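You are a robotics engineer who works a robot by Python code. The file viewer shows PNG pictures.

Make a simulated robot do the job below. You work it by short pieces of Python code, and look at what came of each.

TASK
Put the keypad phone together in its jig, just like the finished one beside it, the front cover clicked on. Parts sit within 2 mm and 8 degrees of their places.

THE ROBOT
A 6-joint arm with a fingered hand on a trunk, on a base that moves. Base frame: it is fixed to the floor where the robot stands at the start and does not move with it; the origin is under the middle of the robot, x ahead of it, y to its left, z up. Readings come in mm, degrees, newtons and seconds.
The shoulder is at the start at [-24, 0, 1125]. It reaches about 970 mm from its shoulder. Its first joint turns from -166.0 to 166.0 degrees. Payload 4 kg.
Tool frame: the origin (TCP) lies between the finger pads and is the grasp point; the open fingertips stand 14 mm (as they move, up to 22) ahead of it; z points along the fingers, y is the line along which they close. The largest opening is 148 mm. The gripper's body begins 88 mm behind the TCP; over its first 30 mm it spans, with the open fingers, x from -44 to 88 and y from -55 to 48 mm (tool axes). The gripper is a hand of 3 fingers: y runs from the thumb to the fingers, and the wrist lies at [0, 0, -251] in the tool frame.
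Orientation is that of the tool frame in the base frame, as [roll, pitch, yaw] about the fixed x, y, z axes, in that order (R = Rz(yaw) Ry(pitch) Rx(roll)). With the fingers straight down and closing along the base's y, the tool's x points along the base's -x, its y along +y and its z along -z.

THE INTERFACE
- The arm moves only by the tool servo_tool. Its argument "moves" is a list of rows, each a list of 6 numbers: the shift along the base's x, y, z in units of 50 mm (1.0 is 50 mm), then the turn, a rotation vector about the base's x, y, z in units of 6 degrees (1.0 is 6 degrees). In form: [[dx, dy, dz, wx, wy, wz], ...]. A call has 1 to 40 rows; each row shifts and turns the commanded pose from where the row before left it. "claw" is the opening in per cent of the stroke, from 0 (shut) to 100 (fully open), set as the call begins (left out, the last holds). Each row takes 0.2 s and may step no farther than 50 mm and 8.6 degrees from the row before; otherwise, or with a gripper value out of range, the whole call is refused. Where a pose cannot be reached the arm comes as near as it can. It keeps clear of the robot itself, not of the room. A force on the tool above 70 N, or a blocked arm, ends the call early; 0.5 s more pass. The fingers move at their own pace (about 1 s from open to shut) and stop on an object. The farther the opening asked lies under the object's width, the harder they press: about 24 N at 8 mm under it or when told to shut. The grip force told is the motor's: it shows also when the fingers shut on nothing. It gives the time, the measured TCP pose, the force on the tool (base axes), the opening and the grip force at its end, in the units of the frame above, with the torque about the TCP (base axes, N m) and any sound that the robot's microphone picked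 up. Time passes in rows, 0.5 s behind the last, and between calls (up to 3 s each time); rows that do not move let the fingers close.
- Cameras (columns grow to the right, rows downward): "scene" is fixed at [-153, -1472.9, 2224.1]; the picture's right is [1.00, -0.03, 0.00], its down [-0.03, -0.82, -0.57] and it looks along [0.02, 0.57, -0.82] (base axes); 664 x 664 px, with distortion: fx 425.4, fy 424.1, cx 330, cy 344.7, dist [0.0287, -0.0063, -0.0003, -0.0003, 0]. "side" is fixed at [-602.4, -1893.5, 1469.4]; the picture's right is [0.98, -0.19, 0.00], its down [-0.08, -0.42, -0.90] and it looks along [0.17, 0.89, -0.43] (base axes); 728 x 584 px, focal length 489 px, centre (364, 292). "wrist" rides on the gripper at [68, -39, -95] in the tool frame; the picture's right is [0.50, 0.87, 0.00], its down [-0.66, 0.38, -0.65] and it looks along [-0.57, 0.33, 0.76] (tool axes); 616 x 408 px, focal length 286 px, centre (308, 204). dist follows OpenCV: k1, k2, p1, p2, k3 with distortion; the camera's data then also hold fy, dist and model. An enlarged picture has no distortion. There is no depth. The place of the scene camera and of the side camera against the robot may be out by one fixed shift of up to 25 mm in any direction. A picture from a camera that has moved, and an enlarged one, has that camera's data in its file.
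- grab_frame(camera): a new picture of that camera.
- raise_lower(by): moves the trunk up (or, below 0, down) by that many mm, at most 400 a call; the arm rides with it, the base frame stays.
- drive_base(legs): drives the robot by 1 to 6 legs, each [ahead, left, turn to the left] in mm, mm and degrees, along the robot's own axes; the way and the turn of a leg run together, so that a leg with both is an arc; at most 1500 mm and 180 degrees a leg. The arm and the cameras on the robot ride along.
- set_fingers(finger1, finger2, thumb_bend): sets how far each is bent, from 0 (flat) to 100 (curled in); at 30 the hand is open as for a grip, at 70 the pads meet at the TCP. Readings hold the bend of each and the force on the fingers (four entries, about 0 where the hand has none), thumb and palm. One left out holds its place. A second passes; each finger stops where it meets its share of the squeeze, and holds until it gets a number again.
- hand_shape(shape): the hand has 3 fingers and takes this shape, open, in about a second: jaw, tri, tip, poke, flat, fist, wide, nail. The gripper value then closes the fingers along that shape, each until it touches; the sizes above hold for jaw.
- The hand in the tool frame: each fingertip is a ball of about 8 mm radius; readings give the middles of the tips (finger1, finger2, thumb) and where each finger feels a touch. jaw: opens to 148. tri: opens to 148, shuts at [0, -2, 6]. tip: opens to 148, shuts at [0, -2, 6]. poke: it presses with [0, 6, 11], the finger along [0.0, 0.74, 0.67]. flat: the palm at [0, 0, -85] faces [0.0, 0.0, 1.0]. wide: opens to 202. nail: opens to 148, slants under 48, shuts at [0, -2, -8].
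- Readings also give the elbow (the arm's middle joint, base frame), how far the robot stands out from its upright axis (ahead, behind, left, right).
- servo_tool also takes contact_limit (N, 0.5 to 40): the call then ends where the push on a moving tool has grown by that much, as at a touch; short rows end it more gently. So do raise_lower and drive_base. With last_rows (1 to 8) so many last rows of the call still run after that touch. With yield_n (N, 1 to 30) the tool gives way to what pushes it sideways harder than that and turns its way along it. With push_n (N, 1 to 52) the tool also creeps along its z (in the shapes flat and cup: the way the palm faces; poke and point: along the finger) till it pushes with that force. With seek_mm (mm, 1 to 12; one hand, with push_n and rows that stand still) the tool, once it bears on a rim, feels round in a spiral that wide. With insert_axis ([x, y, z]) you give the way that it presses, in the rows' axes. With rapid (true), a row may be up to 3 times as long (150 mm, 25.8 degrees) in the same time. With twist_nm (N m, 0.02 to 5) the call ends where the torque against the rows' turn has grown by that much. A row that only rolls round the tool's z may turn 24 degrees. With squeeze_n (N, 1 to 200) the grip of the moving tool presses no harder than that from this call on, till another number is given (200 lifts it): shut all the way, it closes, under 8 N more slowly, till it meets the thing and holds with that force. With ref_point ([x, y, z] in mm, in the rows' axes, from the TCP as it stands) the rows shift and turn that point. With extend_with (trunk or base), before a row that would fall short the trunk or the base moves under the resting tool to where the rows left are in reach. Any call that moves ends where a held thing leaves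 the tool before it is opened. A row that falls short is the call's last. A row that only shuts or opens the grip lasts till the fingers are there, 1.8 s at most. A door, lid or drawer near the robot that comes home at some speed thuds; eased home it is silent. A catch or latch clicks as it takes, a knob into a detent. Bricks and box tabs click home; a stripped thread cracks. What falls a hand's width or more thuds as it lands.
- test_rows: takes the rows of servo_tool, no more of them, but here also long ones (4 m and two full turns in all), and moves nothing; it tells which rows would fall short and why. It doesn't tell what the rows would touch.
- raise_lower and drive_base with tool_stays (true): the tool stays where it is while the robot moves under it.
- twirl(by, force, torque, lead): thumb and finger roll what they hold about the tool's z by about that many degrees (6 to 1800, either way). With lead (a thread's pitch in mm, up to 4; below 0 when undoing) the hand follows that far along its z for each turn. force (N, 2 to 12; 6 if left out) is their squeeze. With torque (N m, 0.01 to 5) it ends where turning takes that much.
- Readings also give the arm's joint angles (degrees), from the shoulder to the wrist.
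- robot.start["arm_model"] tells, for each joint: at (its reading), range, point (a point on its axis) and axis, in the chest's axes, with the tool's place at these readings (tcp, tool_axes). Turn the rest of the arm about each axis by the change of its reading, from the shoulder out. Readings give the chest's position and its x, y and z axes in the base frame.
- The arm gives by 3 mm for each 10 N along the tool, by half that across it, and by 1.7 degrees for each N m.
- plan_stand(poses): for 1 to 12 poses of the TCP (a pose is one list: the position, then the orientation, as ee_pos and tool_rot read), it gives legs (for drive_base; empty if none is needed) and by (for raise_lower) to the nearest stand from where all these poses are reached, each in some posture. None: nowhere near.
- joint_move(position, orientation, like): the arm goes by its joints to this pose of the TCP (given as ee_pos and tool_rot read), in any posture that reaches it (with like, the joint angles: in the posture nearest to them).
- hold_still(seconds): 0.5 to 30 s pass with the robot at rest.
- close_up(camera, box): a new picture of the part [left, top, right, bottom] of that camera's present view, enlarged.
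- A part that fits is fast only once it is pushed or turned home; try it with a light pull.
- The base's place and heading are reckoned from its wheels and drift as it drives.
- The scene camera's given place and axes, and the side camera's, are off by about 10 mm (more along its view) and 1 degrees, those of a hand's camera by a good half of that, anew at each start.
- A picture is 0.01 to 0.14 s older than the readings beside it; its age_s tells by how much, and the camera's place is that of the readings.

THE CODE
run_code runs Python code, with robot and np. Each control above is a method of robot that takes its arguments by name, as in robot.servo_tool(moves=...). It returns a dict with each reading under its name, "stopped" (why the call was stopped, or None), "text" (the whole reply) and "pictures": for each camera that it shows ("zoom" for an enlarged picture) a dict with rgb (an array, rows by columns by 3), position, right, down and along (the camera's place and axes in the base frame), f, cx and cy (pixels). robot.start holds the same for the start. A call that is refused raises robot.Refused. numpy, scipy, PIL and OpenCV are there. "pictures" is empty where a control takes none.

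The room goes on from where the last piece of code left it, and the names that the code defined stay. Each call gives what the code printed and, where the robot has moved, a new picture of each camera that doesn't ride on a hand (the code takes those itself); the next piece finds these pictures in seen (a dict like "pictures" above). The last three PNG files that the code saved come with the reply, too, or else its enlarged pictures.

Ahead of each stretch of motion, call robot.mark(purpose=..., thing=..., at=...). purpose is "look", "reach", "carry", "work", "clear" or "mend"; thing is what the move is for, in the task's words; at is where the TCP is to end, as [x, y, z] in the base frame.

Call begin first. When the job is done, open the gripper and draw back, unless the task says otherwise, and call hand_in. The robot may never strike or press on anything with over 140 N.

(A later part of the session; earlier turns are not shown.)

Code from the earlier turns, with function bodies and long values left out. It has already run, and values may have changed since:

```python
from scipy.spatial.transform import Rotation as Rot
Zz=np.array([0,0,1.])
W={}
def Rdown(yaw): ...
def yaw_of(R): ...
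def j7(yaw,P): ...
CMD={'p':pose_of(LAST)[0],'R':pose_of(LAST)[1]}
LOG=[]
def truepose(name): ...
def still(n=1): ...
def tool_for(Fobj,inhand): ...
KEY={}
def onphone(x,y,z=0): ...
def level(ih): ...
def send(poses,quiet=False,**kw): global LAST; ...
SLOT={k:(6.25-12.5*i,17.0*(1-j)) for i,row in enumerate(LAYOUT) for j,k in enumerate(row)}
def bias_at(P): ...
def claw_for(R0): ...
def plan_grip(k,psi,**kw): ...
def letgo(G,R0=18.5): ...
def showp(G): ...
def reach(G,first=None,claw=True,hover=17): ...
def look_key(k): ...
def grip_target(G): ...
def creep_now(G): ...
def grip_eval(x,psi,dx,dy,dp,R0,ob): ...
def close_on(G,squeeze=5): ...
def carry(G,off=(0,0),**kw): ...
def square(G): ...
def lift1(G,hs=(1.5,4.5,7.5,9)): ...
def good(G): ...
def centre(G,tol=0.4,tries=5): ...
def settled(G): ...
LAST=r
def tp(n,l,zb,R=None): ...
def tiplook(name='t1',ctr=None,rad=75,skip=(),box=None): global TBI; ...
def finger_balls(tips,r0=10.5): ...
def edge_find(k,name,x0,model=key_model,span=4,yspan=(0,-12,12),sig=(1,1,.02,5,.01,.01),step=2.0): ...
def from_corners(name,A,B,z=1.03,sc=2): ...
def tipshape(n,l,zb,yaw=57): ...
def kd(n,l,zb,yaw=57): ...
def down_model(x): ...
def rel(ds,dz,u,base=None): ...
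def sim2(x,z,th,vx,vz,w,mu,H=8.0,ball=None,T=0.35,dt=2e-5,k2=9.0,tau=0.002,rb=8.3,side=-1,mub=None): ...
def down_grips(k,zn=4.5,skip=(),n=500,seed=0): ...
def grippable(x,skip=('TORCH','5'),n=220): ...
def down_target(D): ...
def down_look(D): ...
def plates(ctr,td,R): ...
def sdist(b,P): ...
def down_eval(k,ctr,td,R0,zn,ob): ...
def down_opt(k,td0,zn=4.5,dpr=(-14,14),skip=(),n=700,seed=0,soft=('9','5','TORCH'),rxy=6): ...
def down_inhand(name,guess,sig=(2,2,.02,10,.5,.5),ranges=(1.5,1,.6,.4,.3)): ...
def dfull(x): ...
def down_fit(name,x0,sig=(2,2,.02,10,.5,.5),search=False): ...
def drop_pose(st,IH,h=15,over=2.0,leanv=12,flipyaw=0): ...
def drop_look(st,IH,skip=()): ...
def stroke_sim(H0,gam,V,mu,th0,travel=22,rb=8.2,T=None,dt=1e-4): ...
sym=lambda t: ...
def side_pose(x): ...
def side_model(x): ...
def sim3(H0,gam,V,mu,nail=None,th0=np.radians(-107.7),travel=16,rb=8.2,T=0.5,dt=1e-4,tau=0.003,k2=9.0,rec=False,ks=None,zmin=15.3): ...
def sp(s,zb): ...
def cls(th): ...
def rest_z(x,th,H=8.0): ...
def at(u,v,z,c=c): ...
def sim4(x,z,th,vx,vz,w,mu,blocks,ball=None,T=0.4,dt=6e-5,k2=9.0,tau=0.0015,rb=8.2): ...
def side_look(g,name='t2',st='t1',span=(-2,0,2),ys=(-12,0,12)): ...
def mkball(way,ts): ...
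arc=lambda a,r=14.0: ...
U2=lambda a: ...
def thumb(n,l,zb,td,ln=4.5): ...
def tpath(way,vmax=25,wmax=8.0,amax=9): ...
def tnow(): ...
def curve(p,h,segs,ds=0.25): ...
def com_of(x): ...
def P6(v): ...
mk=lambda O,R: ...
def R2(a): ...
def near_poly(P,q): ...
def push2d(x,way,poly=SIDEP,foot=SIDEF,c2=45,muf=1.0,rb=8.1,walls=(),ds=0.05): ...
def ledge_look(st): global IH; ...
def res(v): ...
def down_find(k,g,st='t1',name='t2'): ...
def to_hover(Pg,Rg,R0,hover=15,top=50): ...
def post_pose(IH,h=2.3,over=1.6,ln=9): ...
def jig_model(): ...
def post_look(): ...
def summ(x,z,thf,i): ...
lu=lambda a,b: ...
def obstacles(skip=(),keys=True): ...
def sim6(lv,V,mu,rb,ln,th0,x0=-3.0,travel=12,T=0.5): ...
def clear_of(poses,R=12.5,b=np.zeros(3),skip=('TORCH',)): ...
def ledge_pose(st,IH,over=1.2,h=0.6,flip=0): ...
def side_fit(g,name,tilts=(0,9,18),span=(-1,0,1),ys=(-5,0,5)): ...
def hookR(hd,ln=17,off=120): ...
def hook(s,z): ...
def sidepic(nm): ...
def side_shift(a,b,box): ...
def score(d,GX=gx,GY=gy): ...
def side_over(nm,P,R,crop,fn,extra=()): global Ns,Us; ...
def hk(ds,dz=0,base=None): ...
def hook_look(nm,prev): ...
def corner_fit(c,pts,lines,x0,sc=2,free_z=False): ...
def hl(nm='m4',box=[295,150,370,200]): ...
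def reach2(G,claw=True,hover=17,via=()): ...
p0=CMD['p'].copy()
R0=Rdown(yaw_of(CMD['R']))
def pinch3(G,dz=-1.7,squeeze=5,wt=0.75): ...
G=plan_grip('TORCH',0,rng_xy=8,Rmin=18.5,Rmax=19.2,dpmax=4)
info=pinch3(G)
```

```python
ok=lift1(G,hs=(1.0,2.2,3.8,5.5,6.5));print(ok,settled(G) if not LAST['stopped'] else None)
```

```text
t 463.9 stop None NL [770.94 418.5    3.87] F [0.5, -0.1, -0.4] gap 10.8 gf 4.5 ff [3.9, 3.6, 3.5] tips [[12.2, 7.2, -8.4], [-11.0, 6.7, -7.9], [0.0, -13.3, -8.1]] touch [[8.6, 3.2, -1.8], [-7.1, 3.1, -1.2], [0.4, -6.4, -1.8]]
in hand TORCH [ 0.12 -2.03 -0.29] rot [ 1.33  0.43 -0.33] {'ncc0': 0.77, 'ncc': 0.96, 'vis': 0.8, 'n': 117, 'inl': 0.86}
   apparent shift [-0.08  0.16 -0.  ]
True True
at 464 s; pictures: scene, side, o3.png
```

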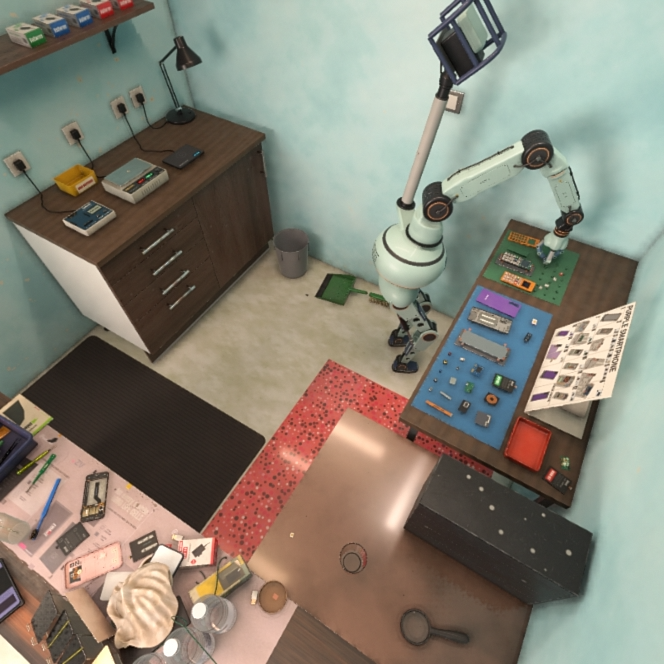

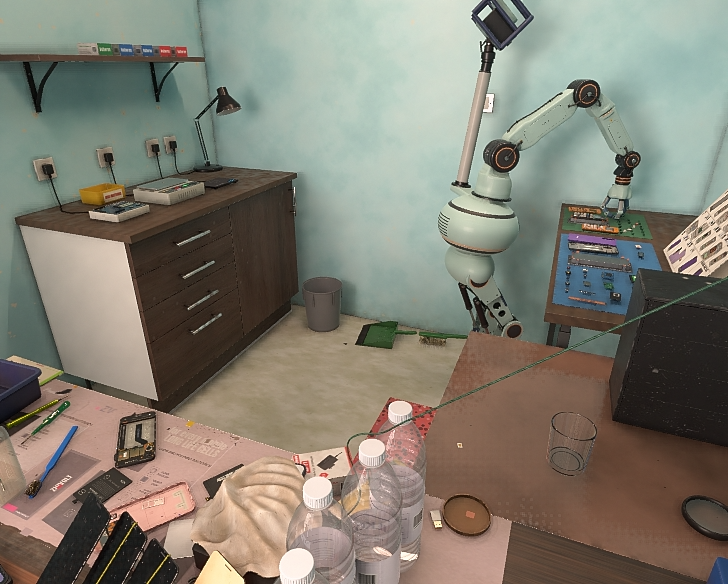

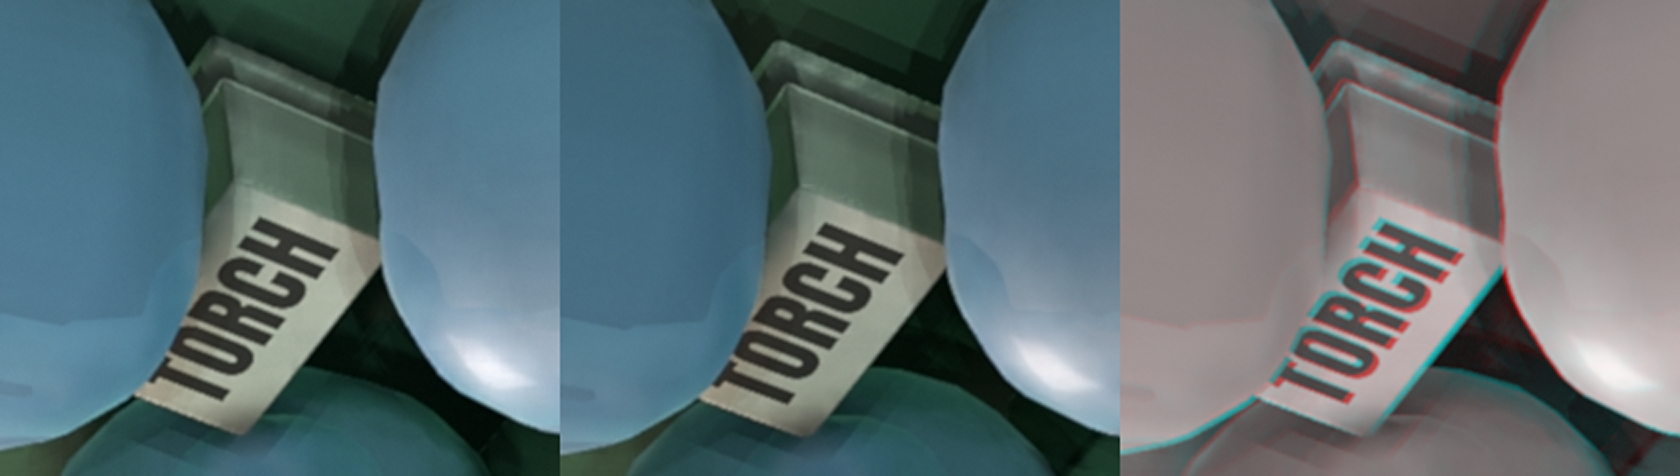

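```python
res=carry(G)
if res is not None: showp(G)
```

```text
rows 35 release z 7.0
t 471.2 stop None NL [673.52 316.24  34.27] F [1.2, 0.0, 0.4] gap 10.7 gf 5.0 ff [3.8, 4.2, 3.9] tips [[12.2, 7.2, -8.4], [-11.0, 6.7, -7.9], [0.0, -13.3, -8.1]] touch [[8.0, 3.3, -2.0], [-7.2, 2.3, -1.4], [-0.5, -7.3, -1.8]]
loc p1 n 351 inl 0.64 d [-1.14  1.35 -0.38 -0.13  0.11  0.12] | true-cmd [ 0.28 -0.31 -0.97]
  key vs pocket [ 1.56  1.28  6.54 -0.54 -3.48 -0.09] | in hand [-0.06 -1.92 -0.  ] ncc 0.97 loc 351 0.64 | ff [3.8, 4.2, 3.9] Fz 0.4 tz 6.5
at 471 s; pictures: scene, side, o2.png
```

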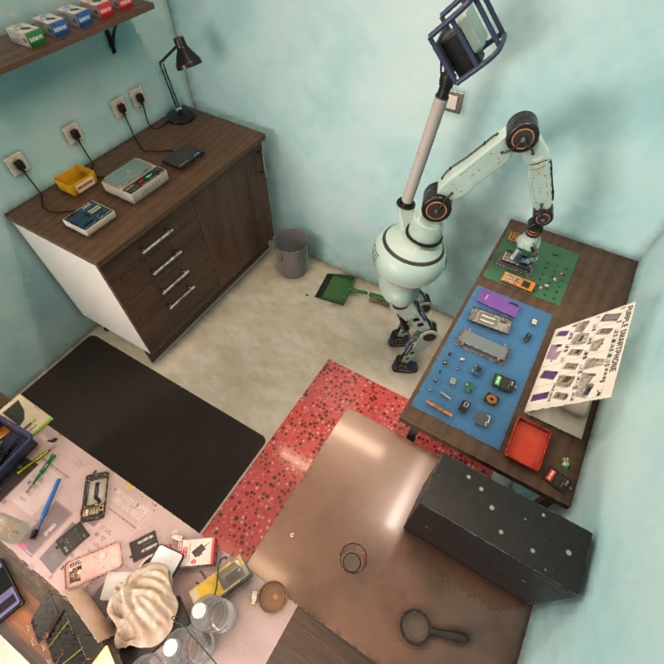

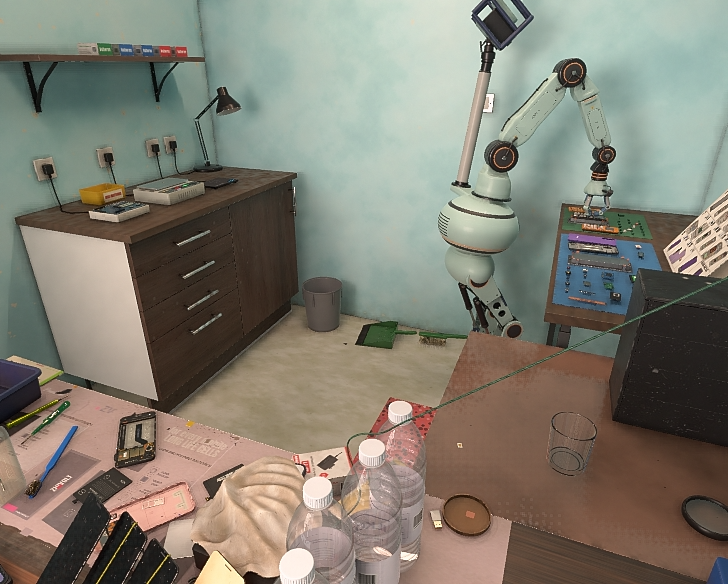

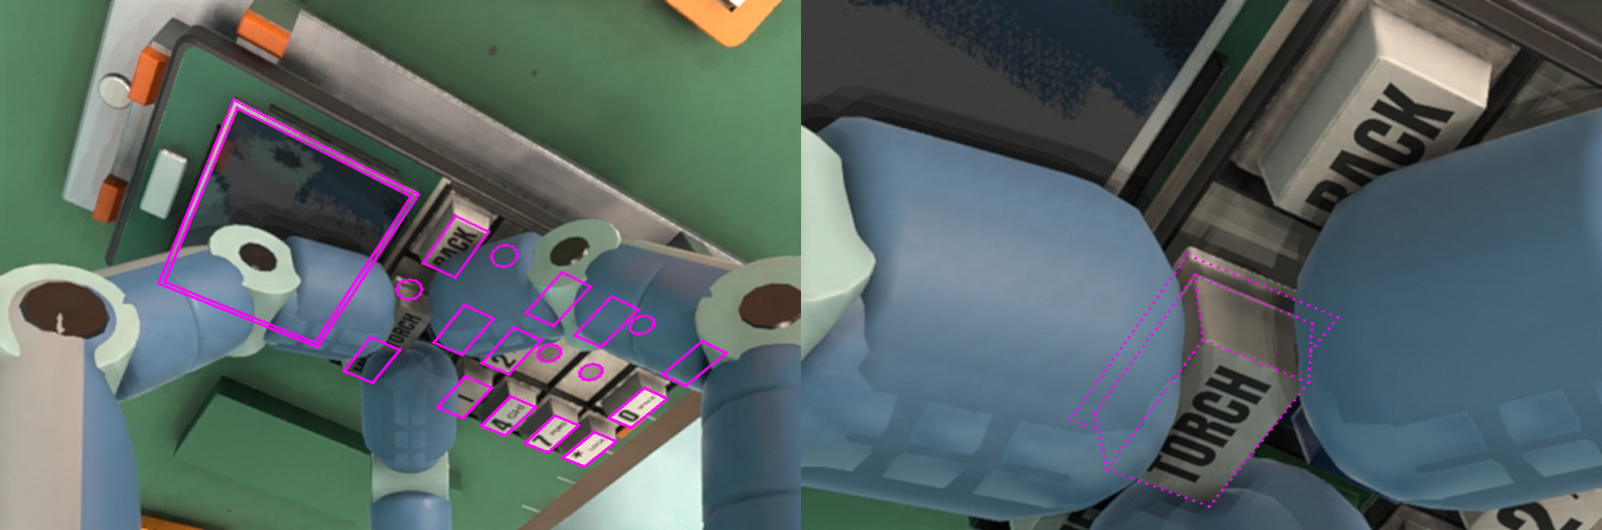

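```python
ok=centre(G,tol=0.35);print(ok);showp(G)
```

```text
key vs pocket [ 0.66  0.75  6.54 -0.39 -3.33  0.26] | in hand [-0.07 -1.9  -0.  ] ncc 0.98 loc 368 0.65 | ff [3.7, 4.3, 3.9] Fz -1.1 tz 6.5
  key vs pocket [ 0.7   0.69  6.55 -0.39 -3.24 -0.16] | in hand [-0.07 -1.92 -0.  ] ncc 0.97 loc 361 0.64 | ff [3.6, 4.1, 3.5] Fz 0.4 tz 6.5
  key vs pocket [ 0.18  0.13  7.6   0.07 -1.88 -0.14] | in hand [ 0.03 -2.19  0.01] ncc 0.97 loc 358 0.61 | ff [3.6, 4.4, 3.5] Fz 0.0 tz 7.6
True
at 473 s; pictures: scene, side, o2.png
```

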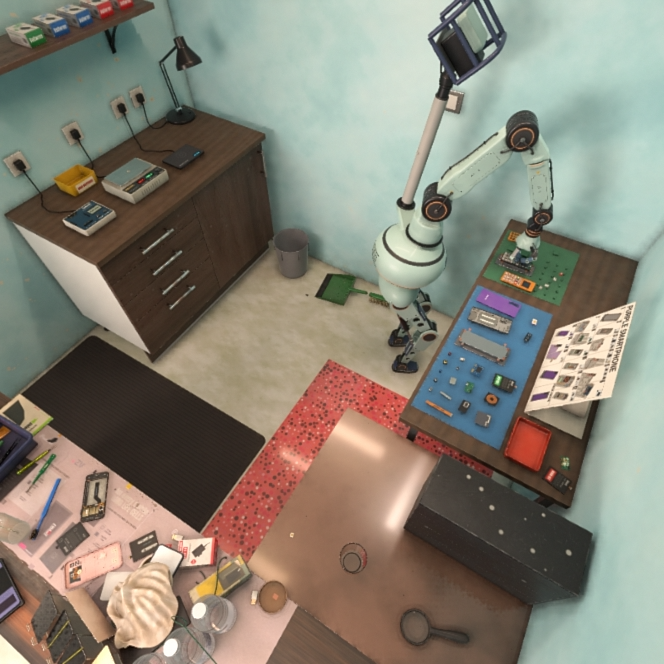

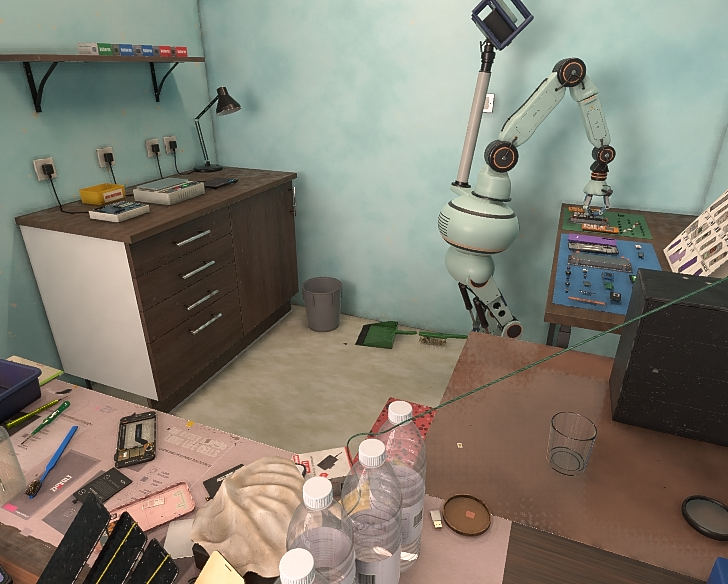

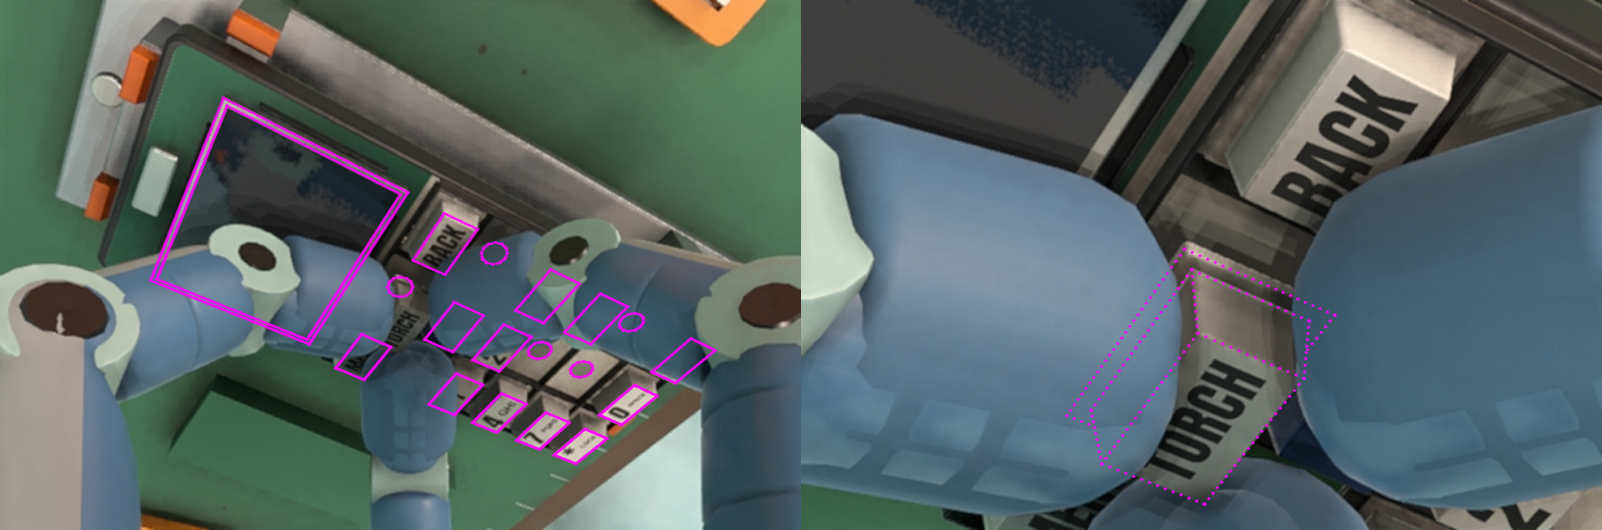

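```python
ok=letgo(G,16.5)
```

```text
t 473.6 stop None NL [671.73 314.96  35.07] F [0.15, -0.13, -0.01] gap 16.6 gf 0.1 ff [0.1, 0.0, 0.0] tips [[14.6, 7.9, -8.0], [-13.5, 8.1, -7.2], [-0.5, -16.0, -8.0]] touch None
LANDED TORCH free fit [ 0.29 -0.08  0.38 -0.65 -2.53  1.35] final [-0.07  0.2  -0.01 -0.47 -0.5   1.33] {'ncc0': 0.78, 'ncc': 0.99, 'vis': 0.97, 'n': 223, 'inl': 0.81} OK
at 474 s; pictures: scene, side, o3.png
```

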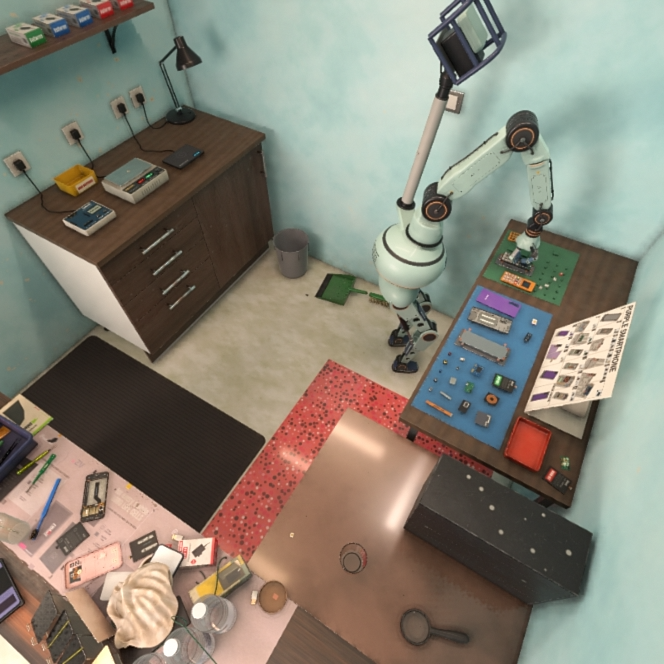

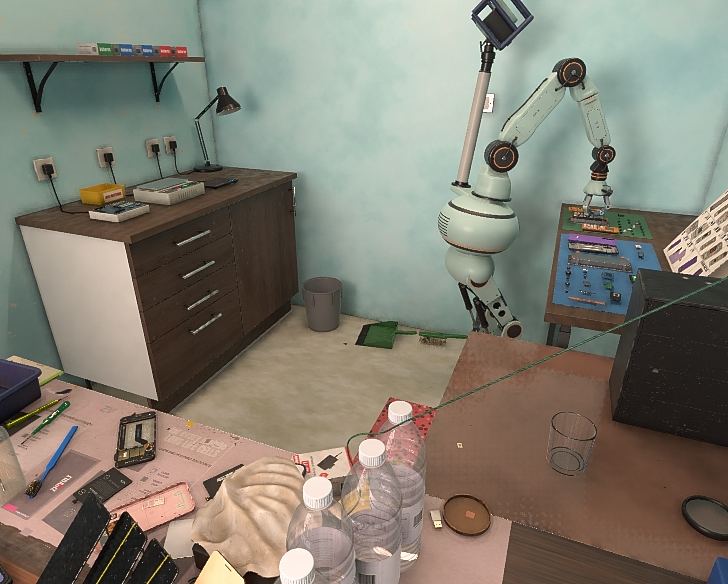

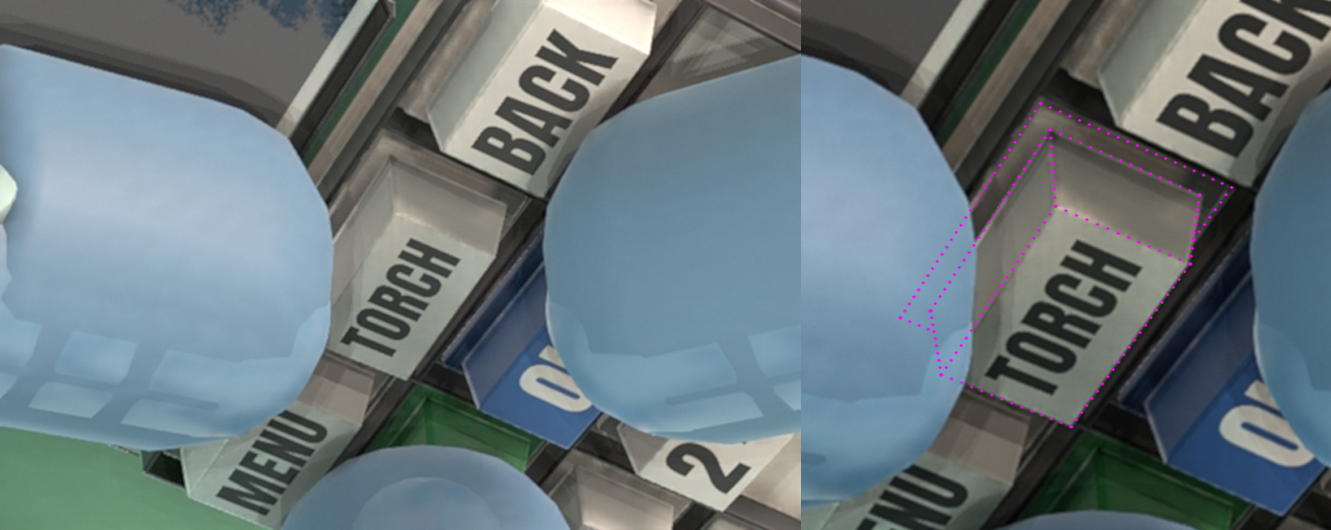

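```python
G=plan_grip('END',0,rng_xy=8,Rmax=26,dpmax=8,n=1200);G['zk']=0.0
```

```text
grip END 0 [-4.2 -4.7 -6.5 21.7] own/pre/fin [4.3 1.2 1.5] st(2, 1) J7 -140
at 474 s; pictures: none, as the robot has not moved
```

```python
reach(G,claw=True)
```

```text
t 475.6 stop None NL [848.45 362.12  16.57] F [-0.7, -0.6, 0.1] gap 26.5 gf 0.0 ff [0.1, 0.0, 0.0] tips [[19.0, 11.0, -7.2], [-17.1, 11.2, -7.7], [-0.3, -21.2, -8.4]] touch None
loc m1 n 272 inl 0.37 d [ 0.52  2.05  1.02  0.08 -0.11 -0.12] | true-cmd [ 1.78 -0.8  -0.07]
key END moved [ 0.16  0.34  0.01 -0.19 -0.   -0.  ] 1.0 229
at 476 s; pictures: scene, side, o1.png
```

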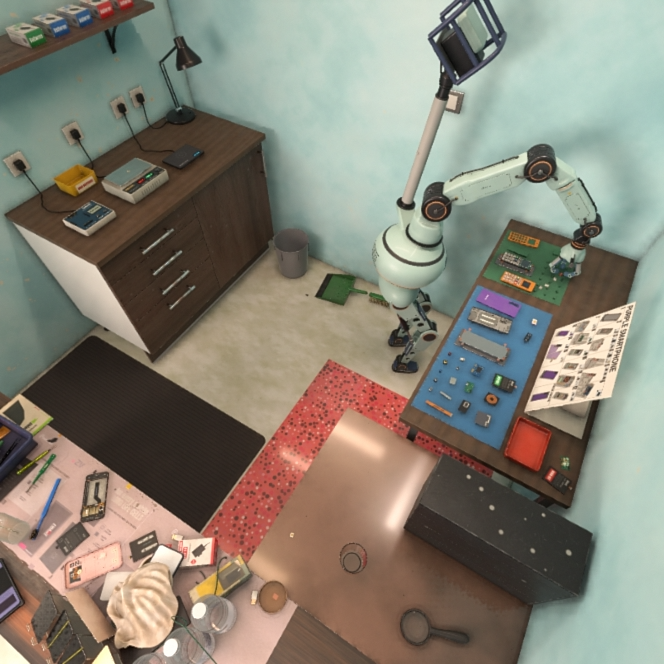

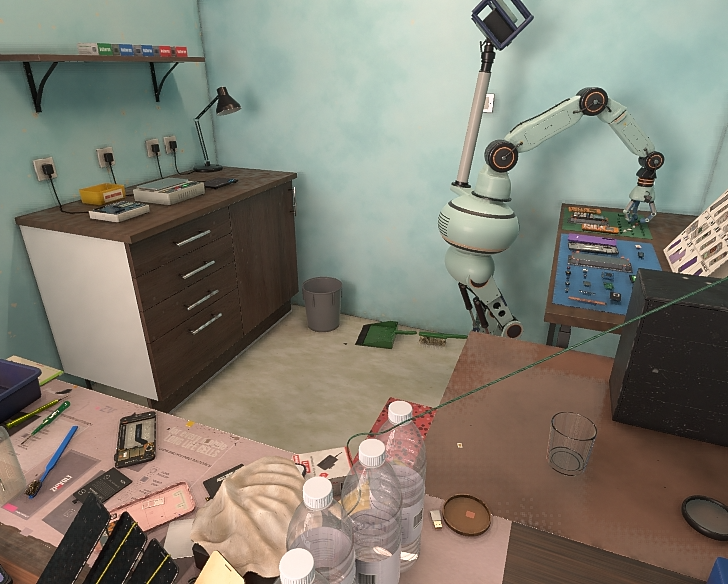

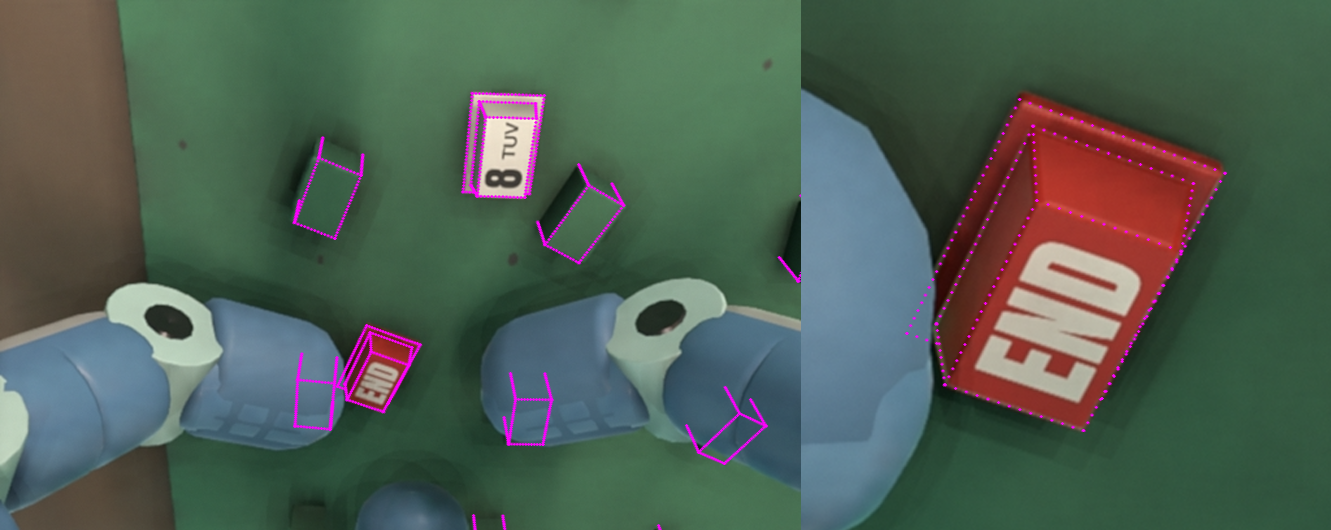

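```python
print(np.round(grip_eval(KEY['END'],0,*G['p'],obstacles(skip=('END',)))[:3],2))
info=pinch3(G)
if info: print(G['ih'][0],square(G),good(G))
```

```text
[4.34 1.52 1.16]
t 477.1 stop None NL [846.51 361.81  -0.73] F [-1.8, 0.4, 5.1] gap 27.7 gf 0.2 ff [1.3, 1.9, 1.9] tips [[18.4, 10.8, -9.2], [-17.1, 11.5, -9.7], [-0.4, -21.1, -9.4]] touch [[16.2, 11.1, -0.9], [-17.3, 8.5, -0.8], [0.2, -20.4, -0.4]]
t 478.2 stop None NL [849.52 360.67  -0.33] F [-0.27, -0.09, 5.19] gap 9.9 gf 4.9 ff [3.9, 3.6, 3.2] tips [[10.7, 6.0, -7.8], [-11.3, 5.9, -8.6], [0.1, -13.2, -7.9]] touch [[8.9, 4.8, -1.1], [-9.7, 5.2, -1.8], [-1.1, -10.0, -2.7]]
in hand END [ 0.41 -2.93  0.12] rot [3.8  0.84 3.32] {'ncc0': 0.75, 'ncc': 0.98, 'vis': 0.78, 'n': 119, 'inl': 0.96}
grip good: True turn 3.3
[ 0.41 -2.93  0.12] 3.3155202449619714 True
at 478 s; pictures: scene, side, o2.png
```

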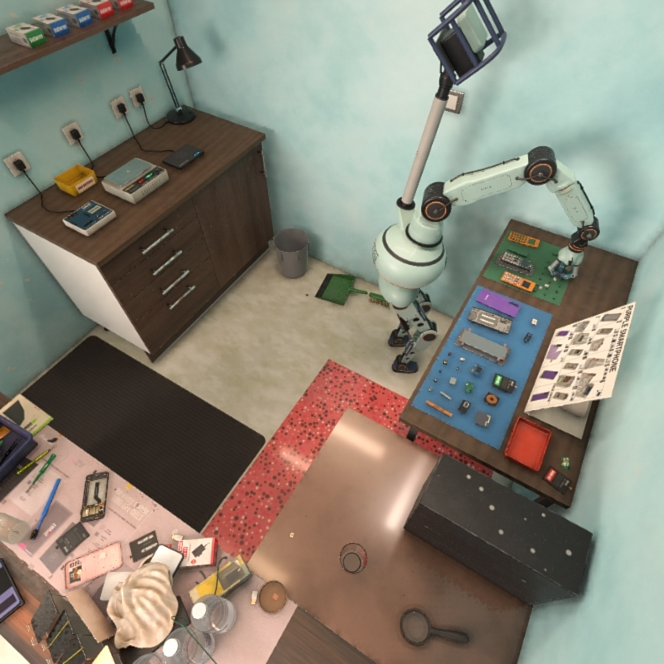

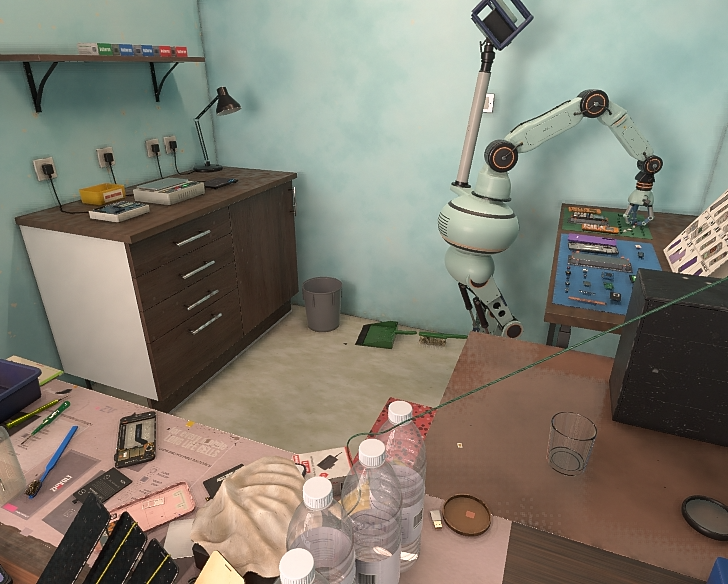

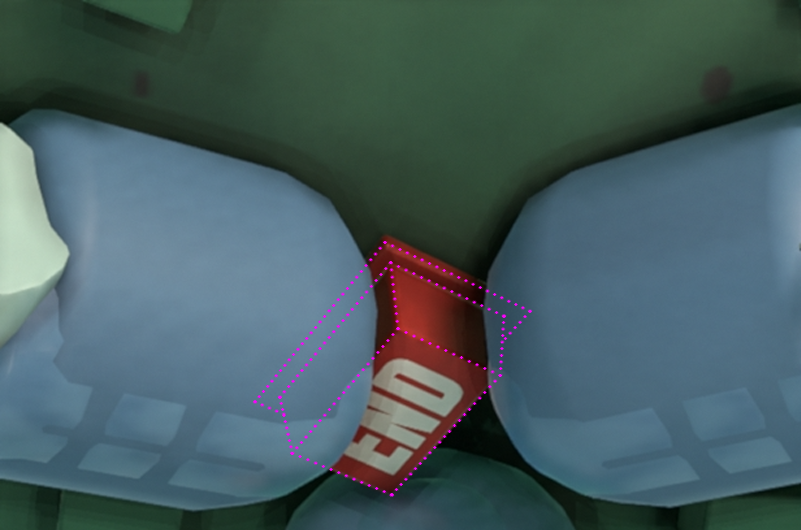

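```python
ok=lift1(G,hs=(1.0,2.2,3.8,5.5,6.5));print(ok,settled(G) if not LAST['stopped'] else None)
```

```text
t 479.5 stop None NL [847.46 360.17   4.17] F [0.6, 0.1, -0.1] gap 11.5 gf 5.0 ff [2.9, 3.3, 5.1] tips [[10.7, 5.8, -8.8], [-11.8, 5.7, -9.2], [0.5, -13.8, -8.7]] touch [[7.3, 1.8, -1.2], [-8.6, -0.1, -2.2], [-2.4, -9.6, -1.6]]
in hand END [-0.61 -3.31  0.12] rot [-0.6   0.28  2.16] {'ncc0': 0.78, 'ncc': 0.99, 'vis': 0.73, 'n': 119, 'inl': 0.94}
   apparent shift [-1.02 -0.39 -0.01]
False False
at 480 s; pictures: scene, side, o3.png
```

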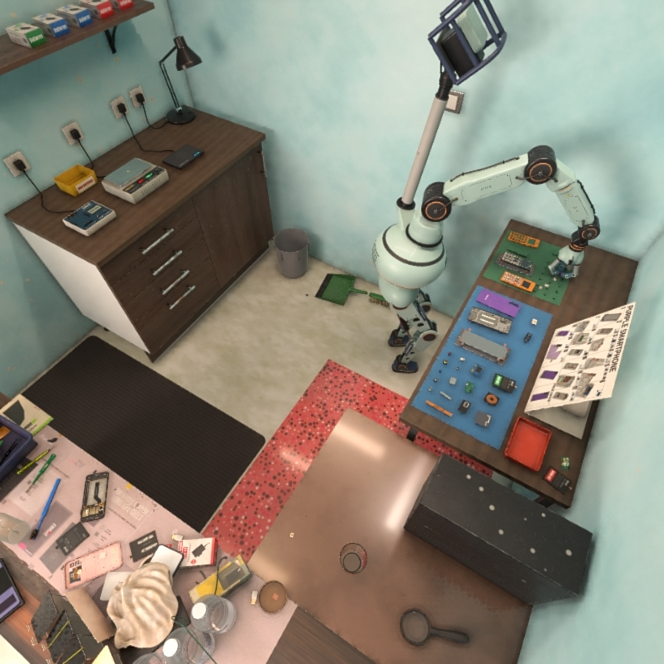

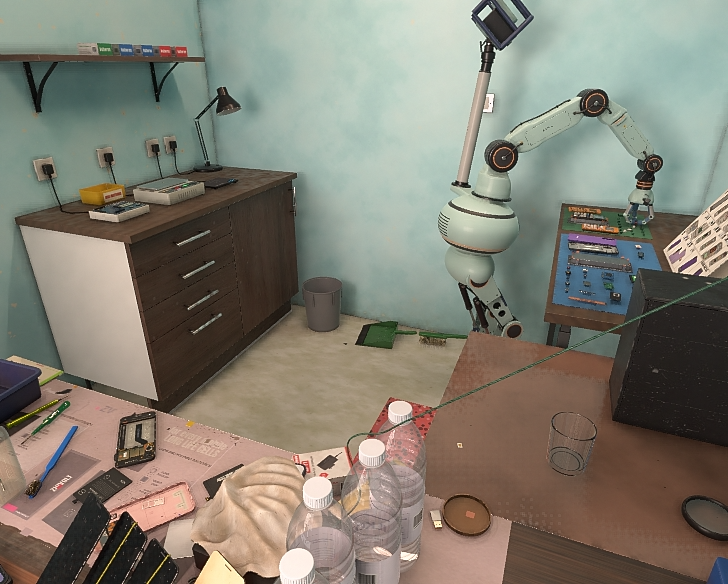

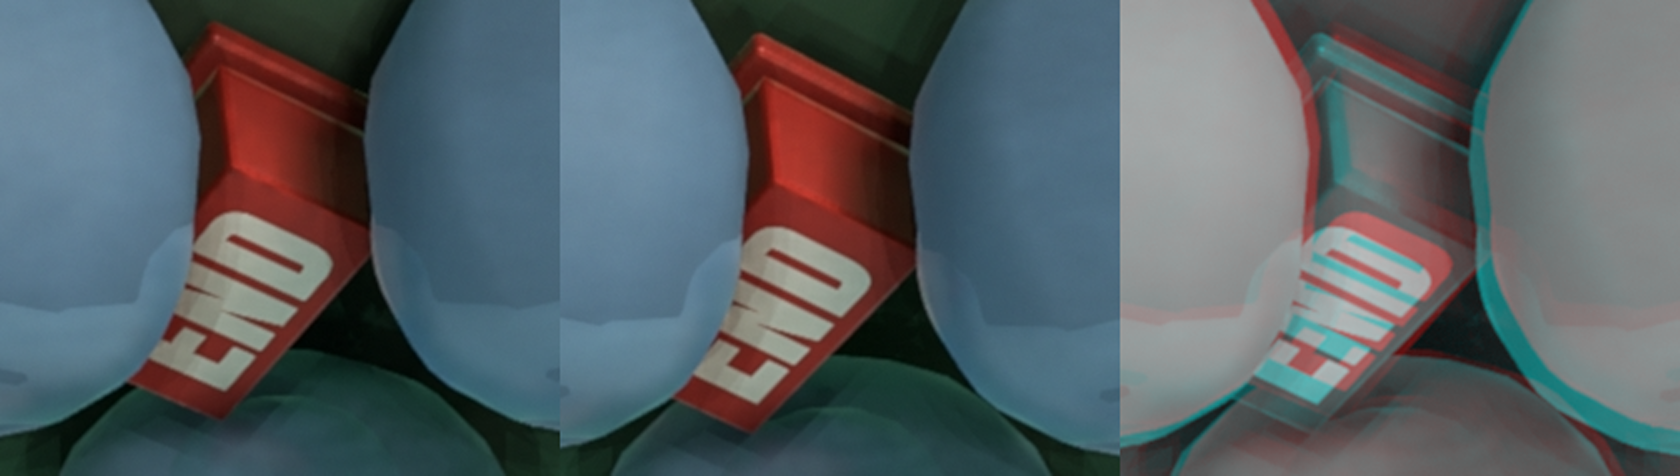

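```python
G['ih0']=G['ih'];W['m3']=W[[k for k in ('m5','c1','m4','m3') if k in W][0]] if False else W['m3']
ih1=G['ih'];creep_now(G);print(G['ih'][0]-ih1[0],Rot.from_matrix(G['ih'][1]@ih1[1].T).as_rotvec(degrees=True))
```

```text
in hand END [-0.62 -3.33  0.12] rot [ 0.16 -0.04 -0.01] {'ncc0': 0.79, 'ncc': 0.99, 'vis': 0.73, 'n': 121, 'inl': 0.93}
   apparent shift [-0.01 -0.01 -0.  ]
[-0.01 -0.01 -0.  ] [ 0.16 -0.04 -0.01]
at 480 s; pictures: o3.png
```

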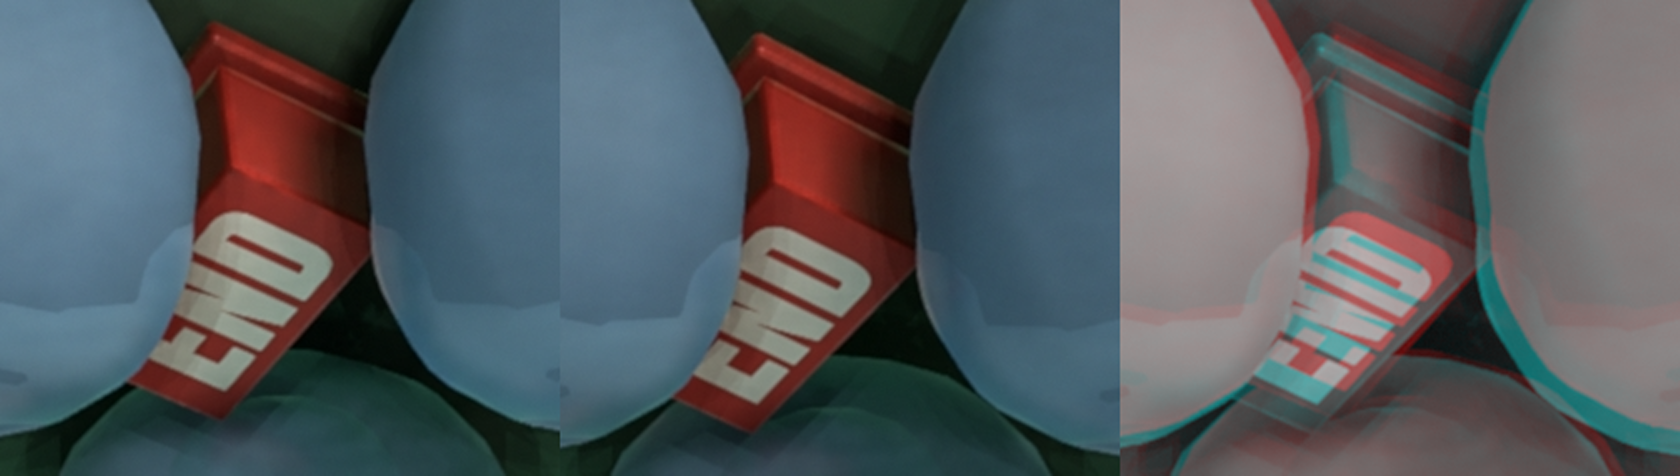

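```python
ih1=G['ih'];G['ih0']=ih1;r=send(still(5));creep_now(G);print(G['ih'][0]-ih1[0],Rot.from_matrix(G['ih'][1]@ih1[1].T).as_rotvec(degrees=True),square(G))
```

```text
t 480.6 stop None NL [847.38 360.11   3.97] F [-0.04, -0.16, -0.06] gap 11.5 gf 4.6 ff [2.9, 3.3, 5.1] tips [[10.7, 5.8, -8.8], [-11.8, 5.7, -9.2], [0.5, -13.8, -8.7]] touch [[6.8, 1.8, -1.8], [-7.8, 0.3, -2.0], [-2.4, -9.6, -1.7]]
in hand END [-0.6  -3.31  0.12] rot [-0.21 -0.    0.05] {'ncc0': 0.78, 'ncc': 0.99, 'vis': 0.73, 'n': 120, 'inl': 0.93}
   apparent shift [ 0.02  0.02 -0.  ]
[ 0.02  0.02 -0.  ] [-0.21 -0.    0.05] 5.4932479317854215
at 481 s; pictures: scene, side, o3.png
```

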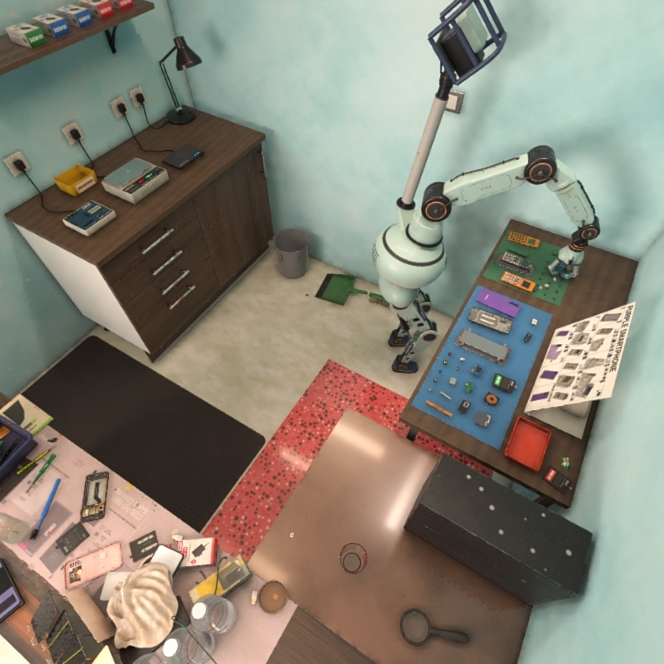

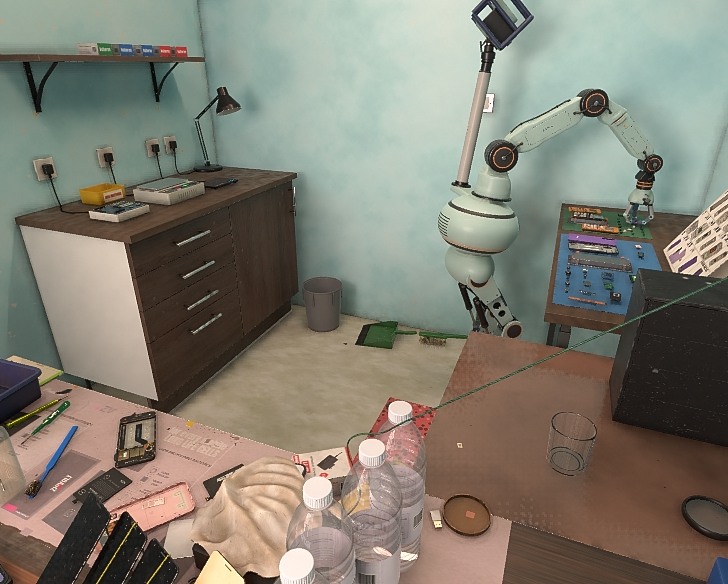

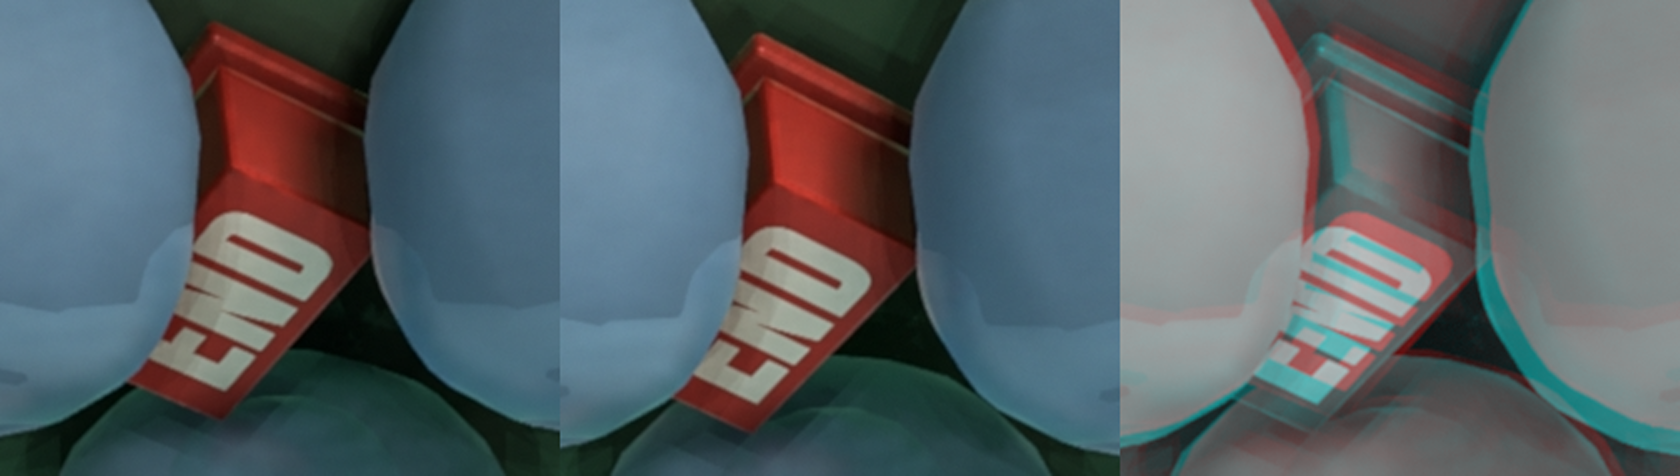

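```python
Pt,Rt=tool_for(onphone(*SLOT['END'],0),level(G['ih']));jj=j7(yaw_of(Rt),Pt);print(jj)
if abs(jj)<171:
    res=carry(G)
    if res is not None: print(centre(G,tol=0.35));showp(G)
```

```text
-169.767102677981
rows 20 release z 7.0
t 485.0 stop None NL [657.39 296.83  34.77] F [-0.6, -0.3, 0.3] gap 11.4 gf 5.3 ff [3.0, 3.8, 5.5] tips [[10.7, 5.8, -8.8], [-11.8, 5.7, -9.2], [0.5, -13.8, -8.7]] touch [[7.0, 1.9, -1.9], [-9.1, 0.3, -1.8], [-0.9, -9.0, -2.0]]
loc p1 n 344 inl 0.68 d [-0.84  0.78 -1.91 -0.15 -0.15  0.22] | true-cmd [ 0.88 -0.43 -0.2 ]
  key vs pocket [ 1.86  0.69  7.77 -0.12 -4.1   1.23] | in hand [-0.51 -3.63  0.01] ncc 0.98 loc 344 0.68 | ff [3.0, 3.8, 5.5] Fz 0.3 tz 7.8
  key vs pocket [ 0.29 -0.45  6.81 -0.3  -4.62 -0.03] | in hand [-0.51 -3.71  0.02] ncc 0.97 loc 338 0.65 | ff [3.0, 3.8, 5.5] Fz 0.5 tz 6.8
  key vs pocket [-0.11  0.2   6.8  -0.09 -4.66 -0.04] | in hand [-0.53 -3.72  0.01] ncc 0.97 loc 339 0.66 | ff [3.1, 3.8, 5.6] Fz 0.1 tz 6.8
True
at 486 s; pictures: scene, side, o2.png
```

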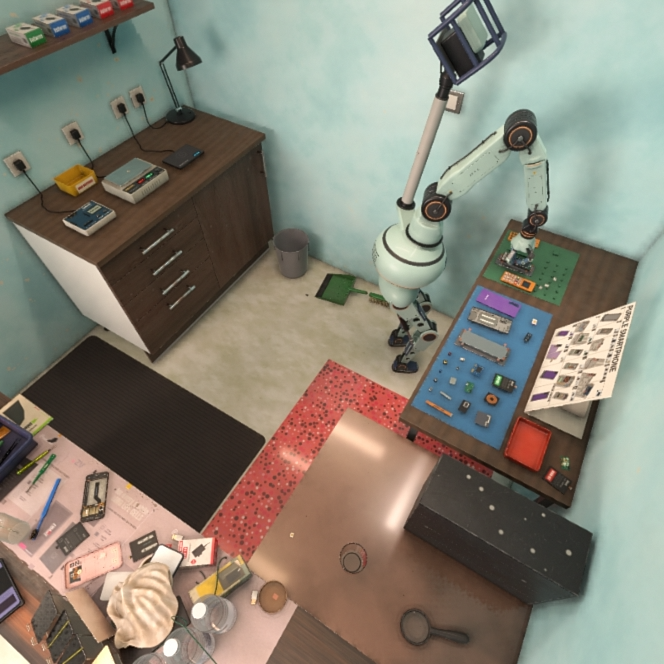

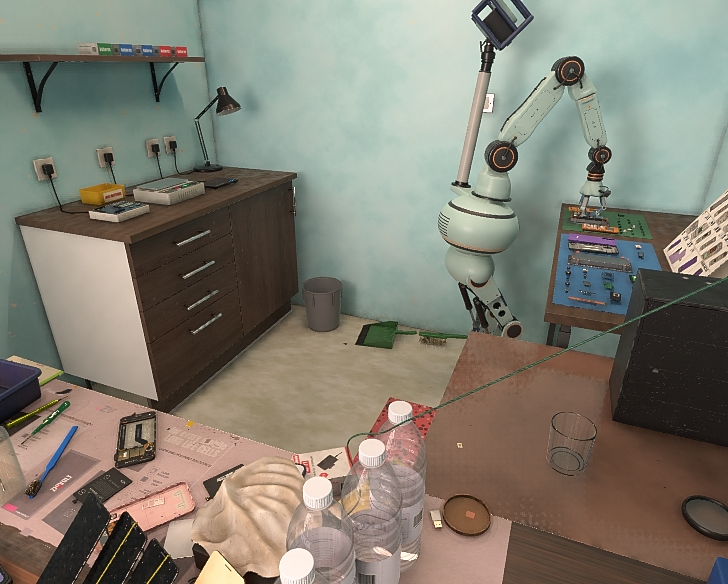

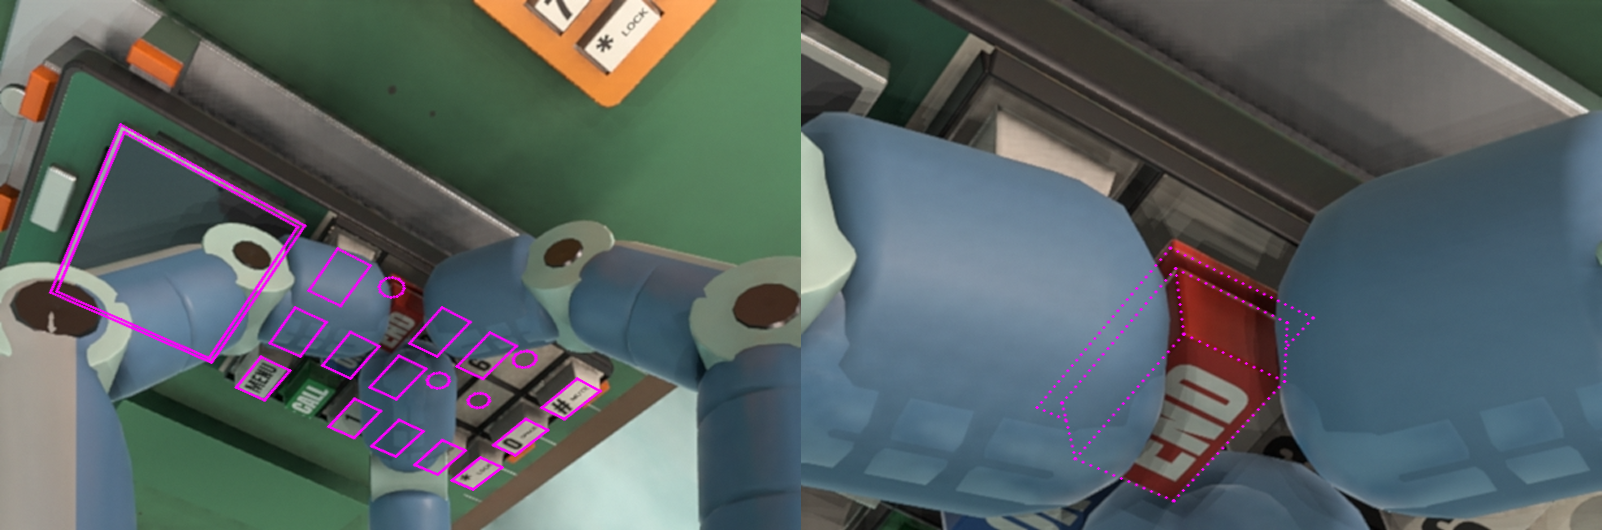

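```python
ok=letgo(G,16.5)
```

```text
t 487.1 stop None NL [656.39 296.9   34.07] F [-0.26, 0.13, 0.12] gap 16.6 gf 0.0 ff [0.0, 0.0, 0.0] tips [[13.4, 8.3, -9.0], [-13.0, 7.1, -8.5], [0.6, -17.1, -8.2]] touch None
LANDED END free fit [-0.14  0.83 -0.91 -1.51  1.41  0.85] final [ 0.38  0.35 -0.02 -0.65  0.25  0.34] {'ncc0': 0.8, 'ncc': 0.98, 'vis': 0.85, 'n': 186, 'inl': 0.89} OK
at 487 s; pictures: scene, side, o3.png
```

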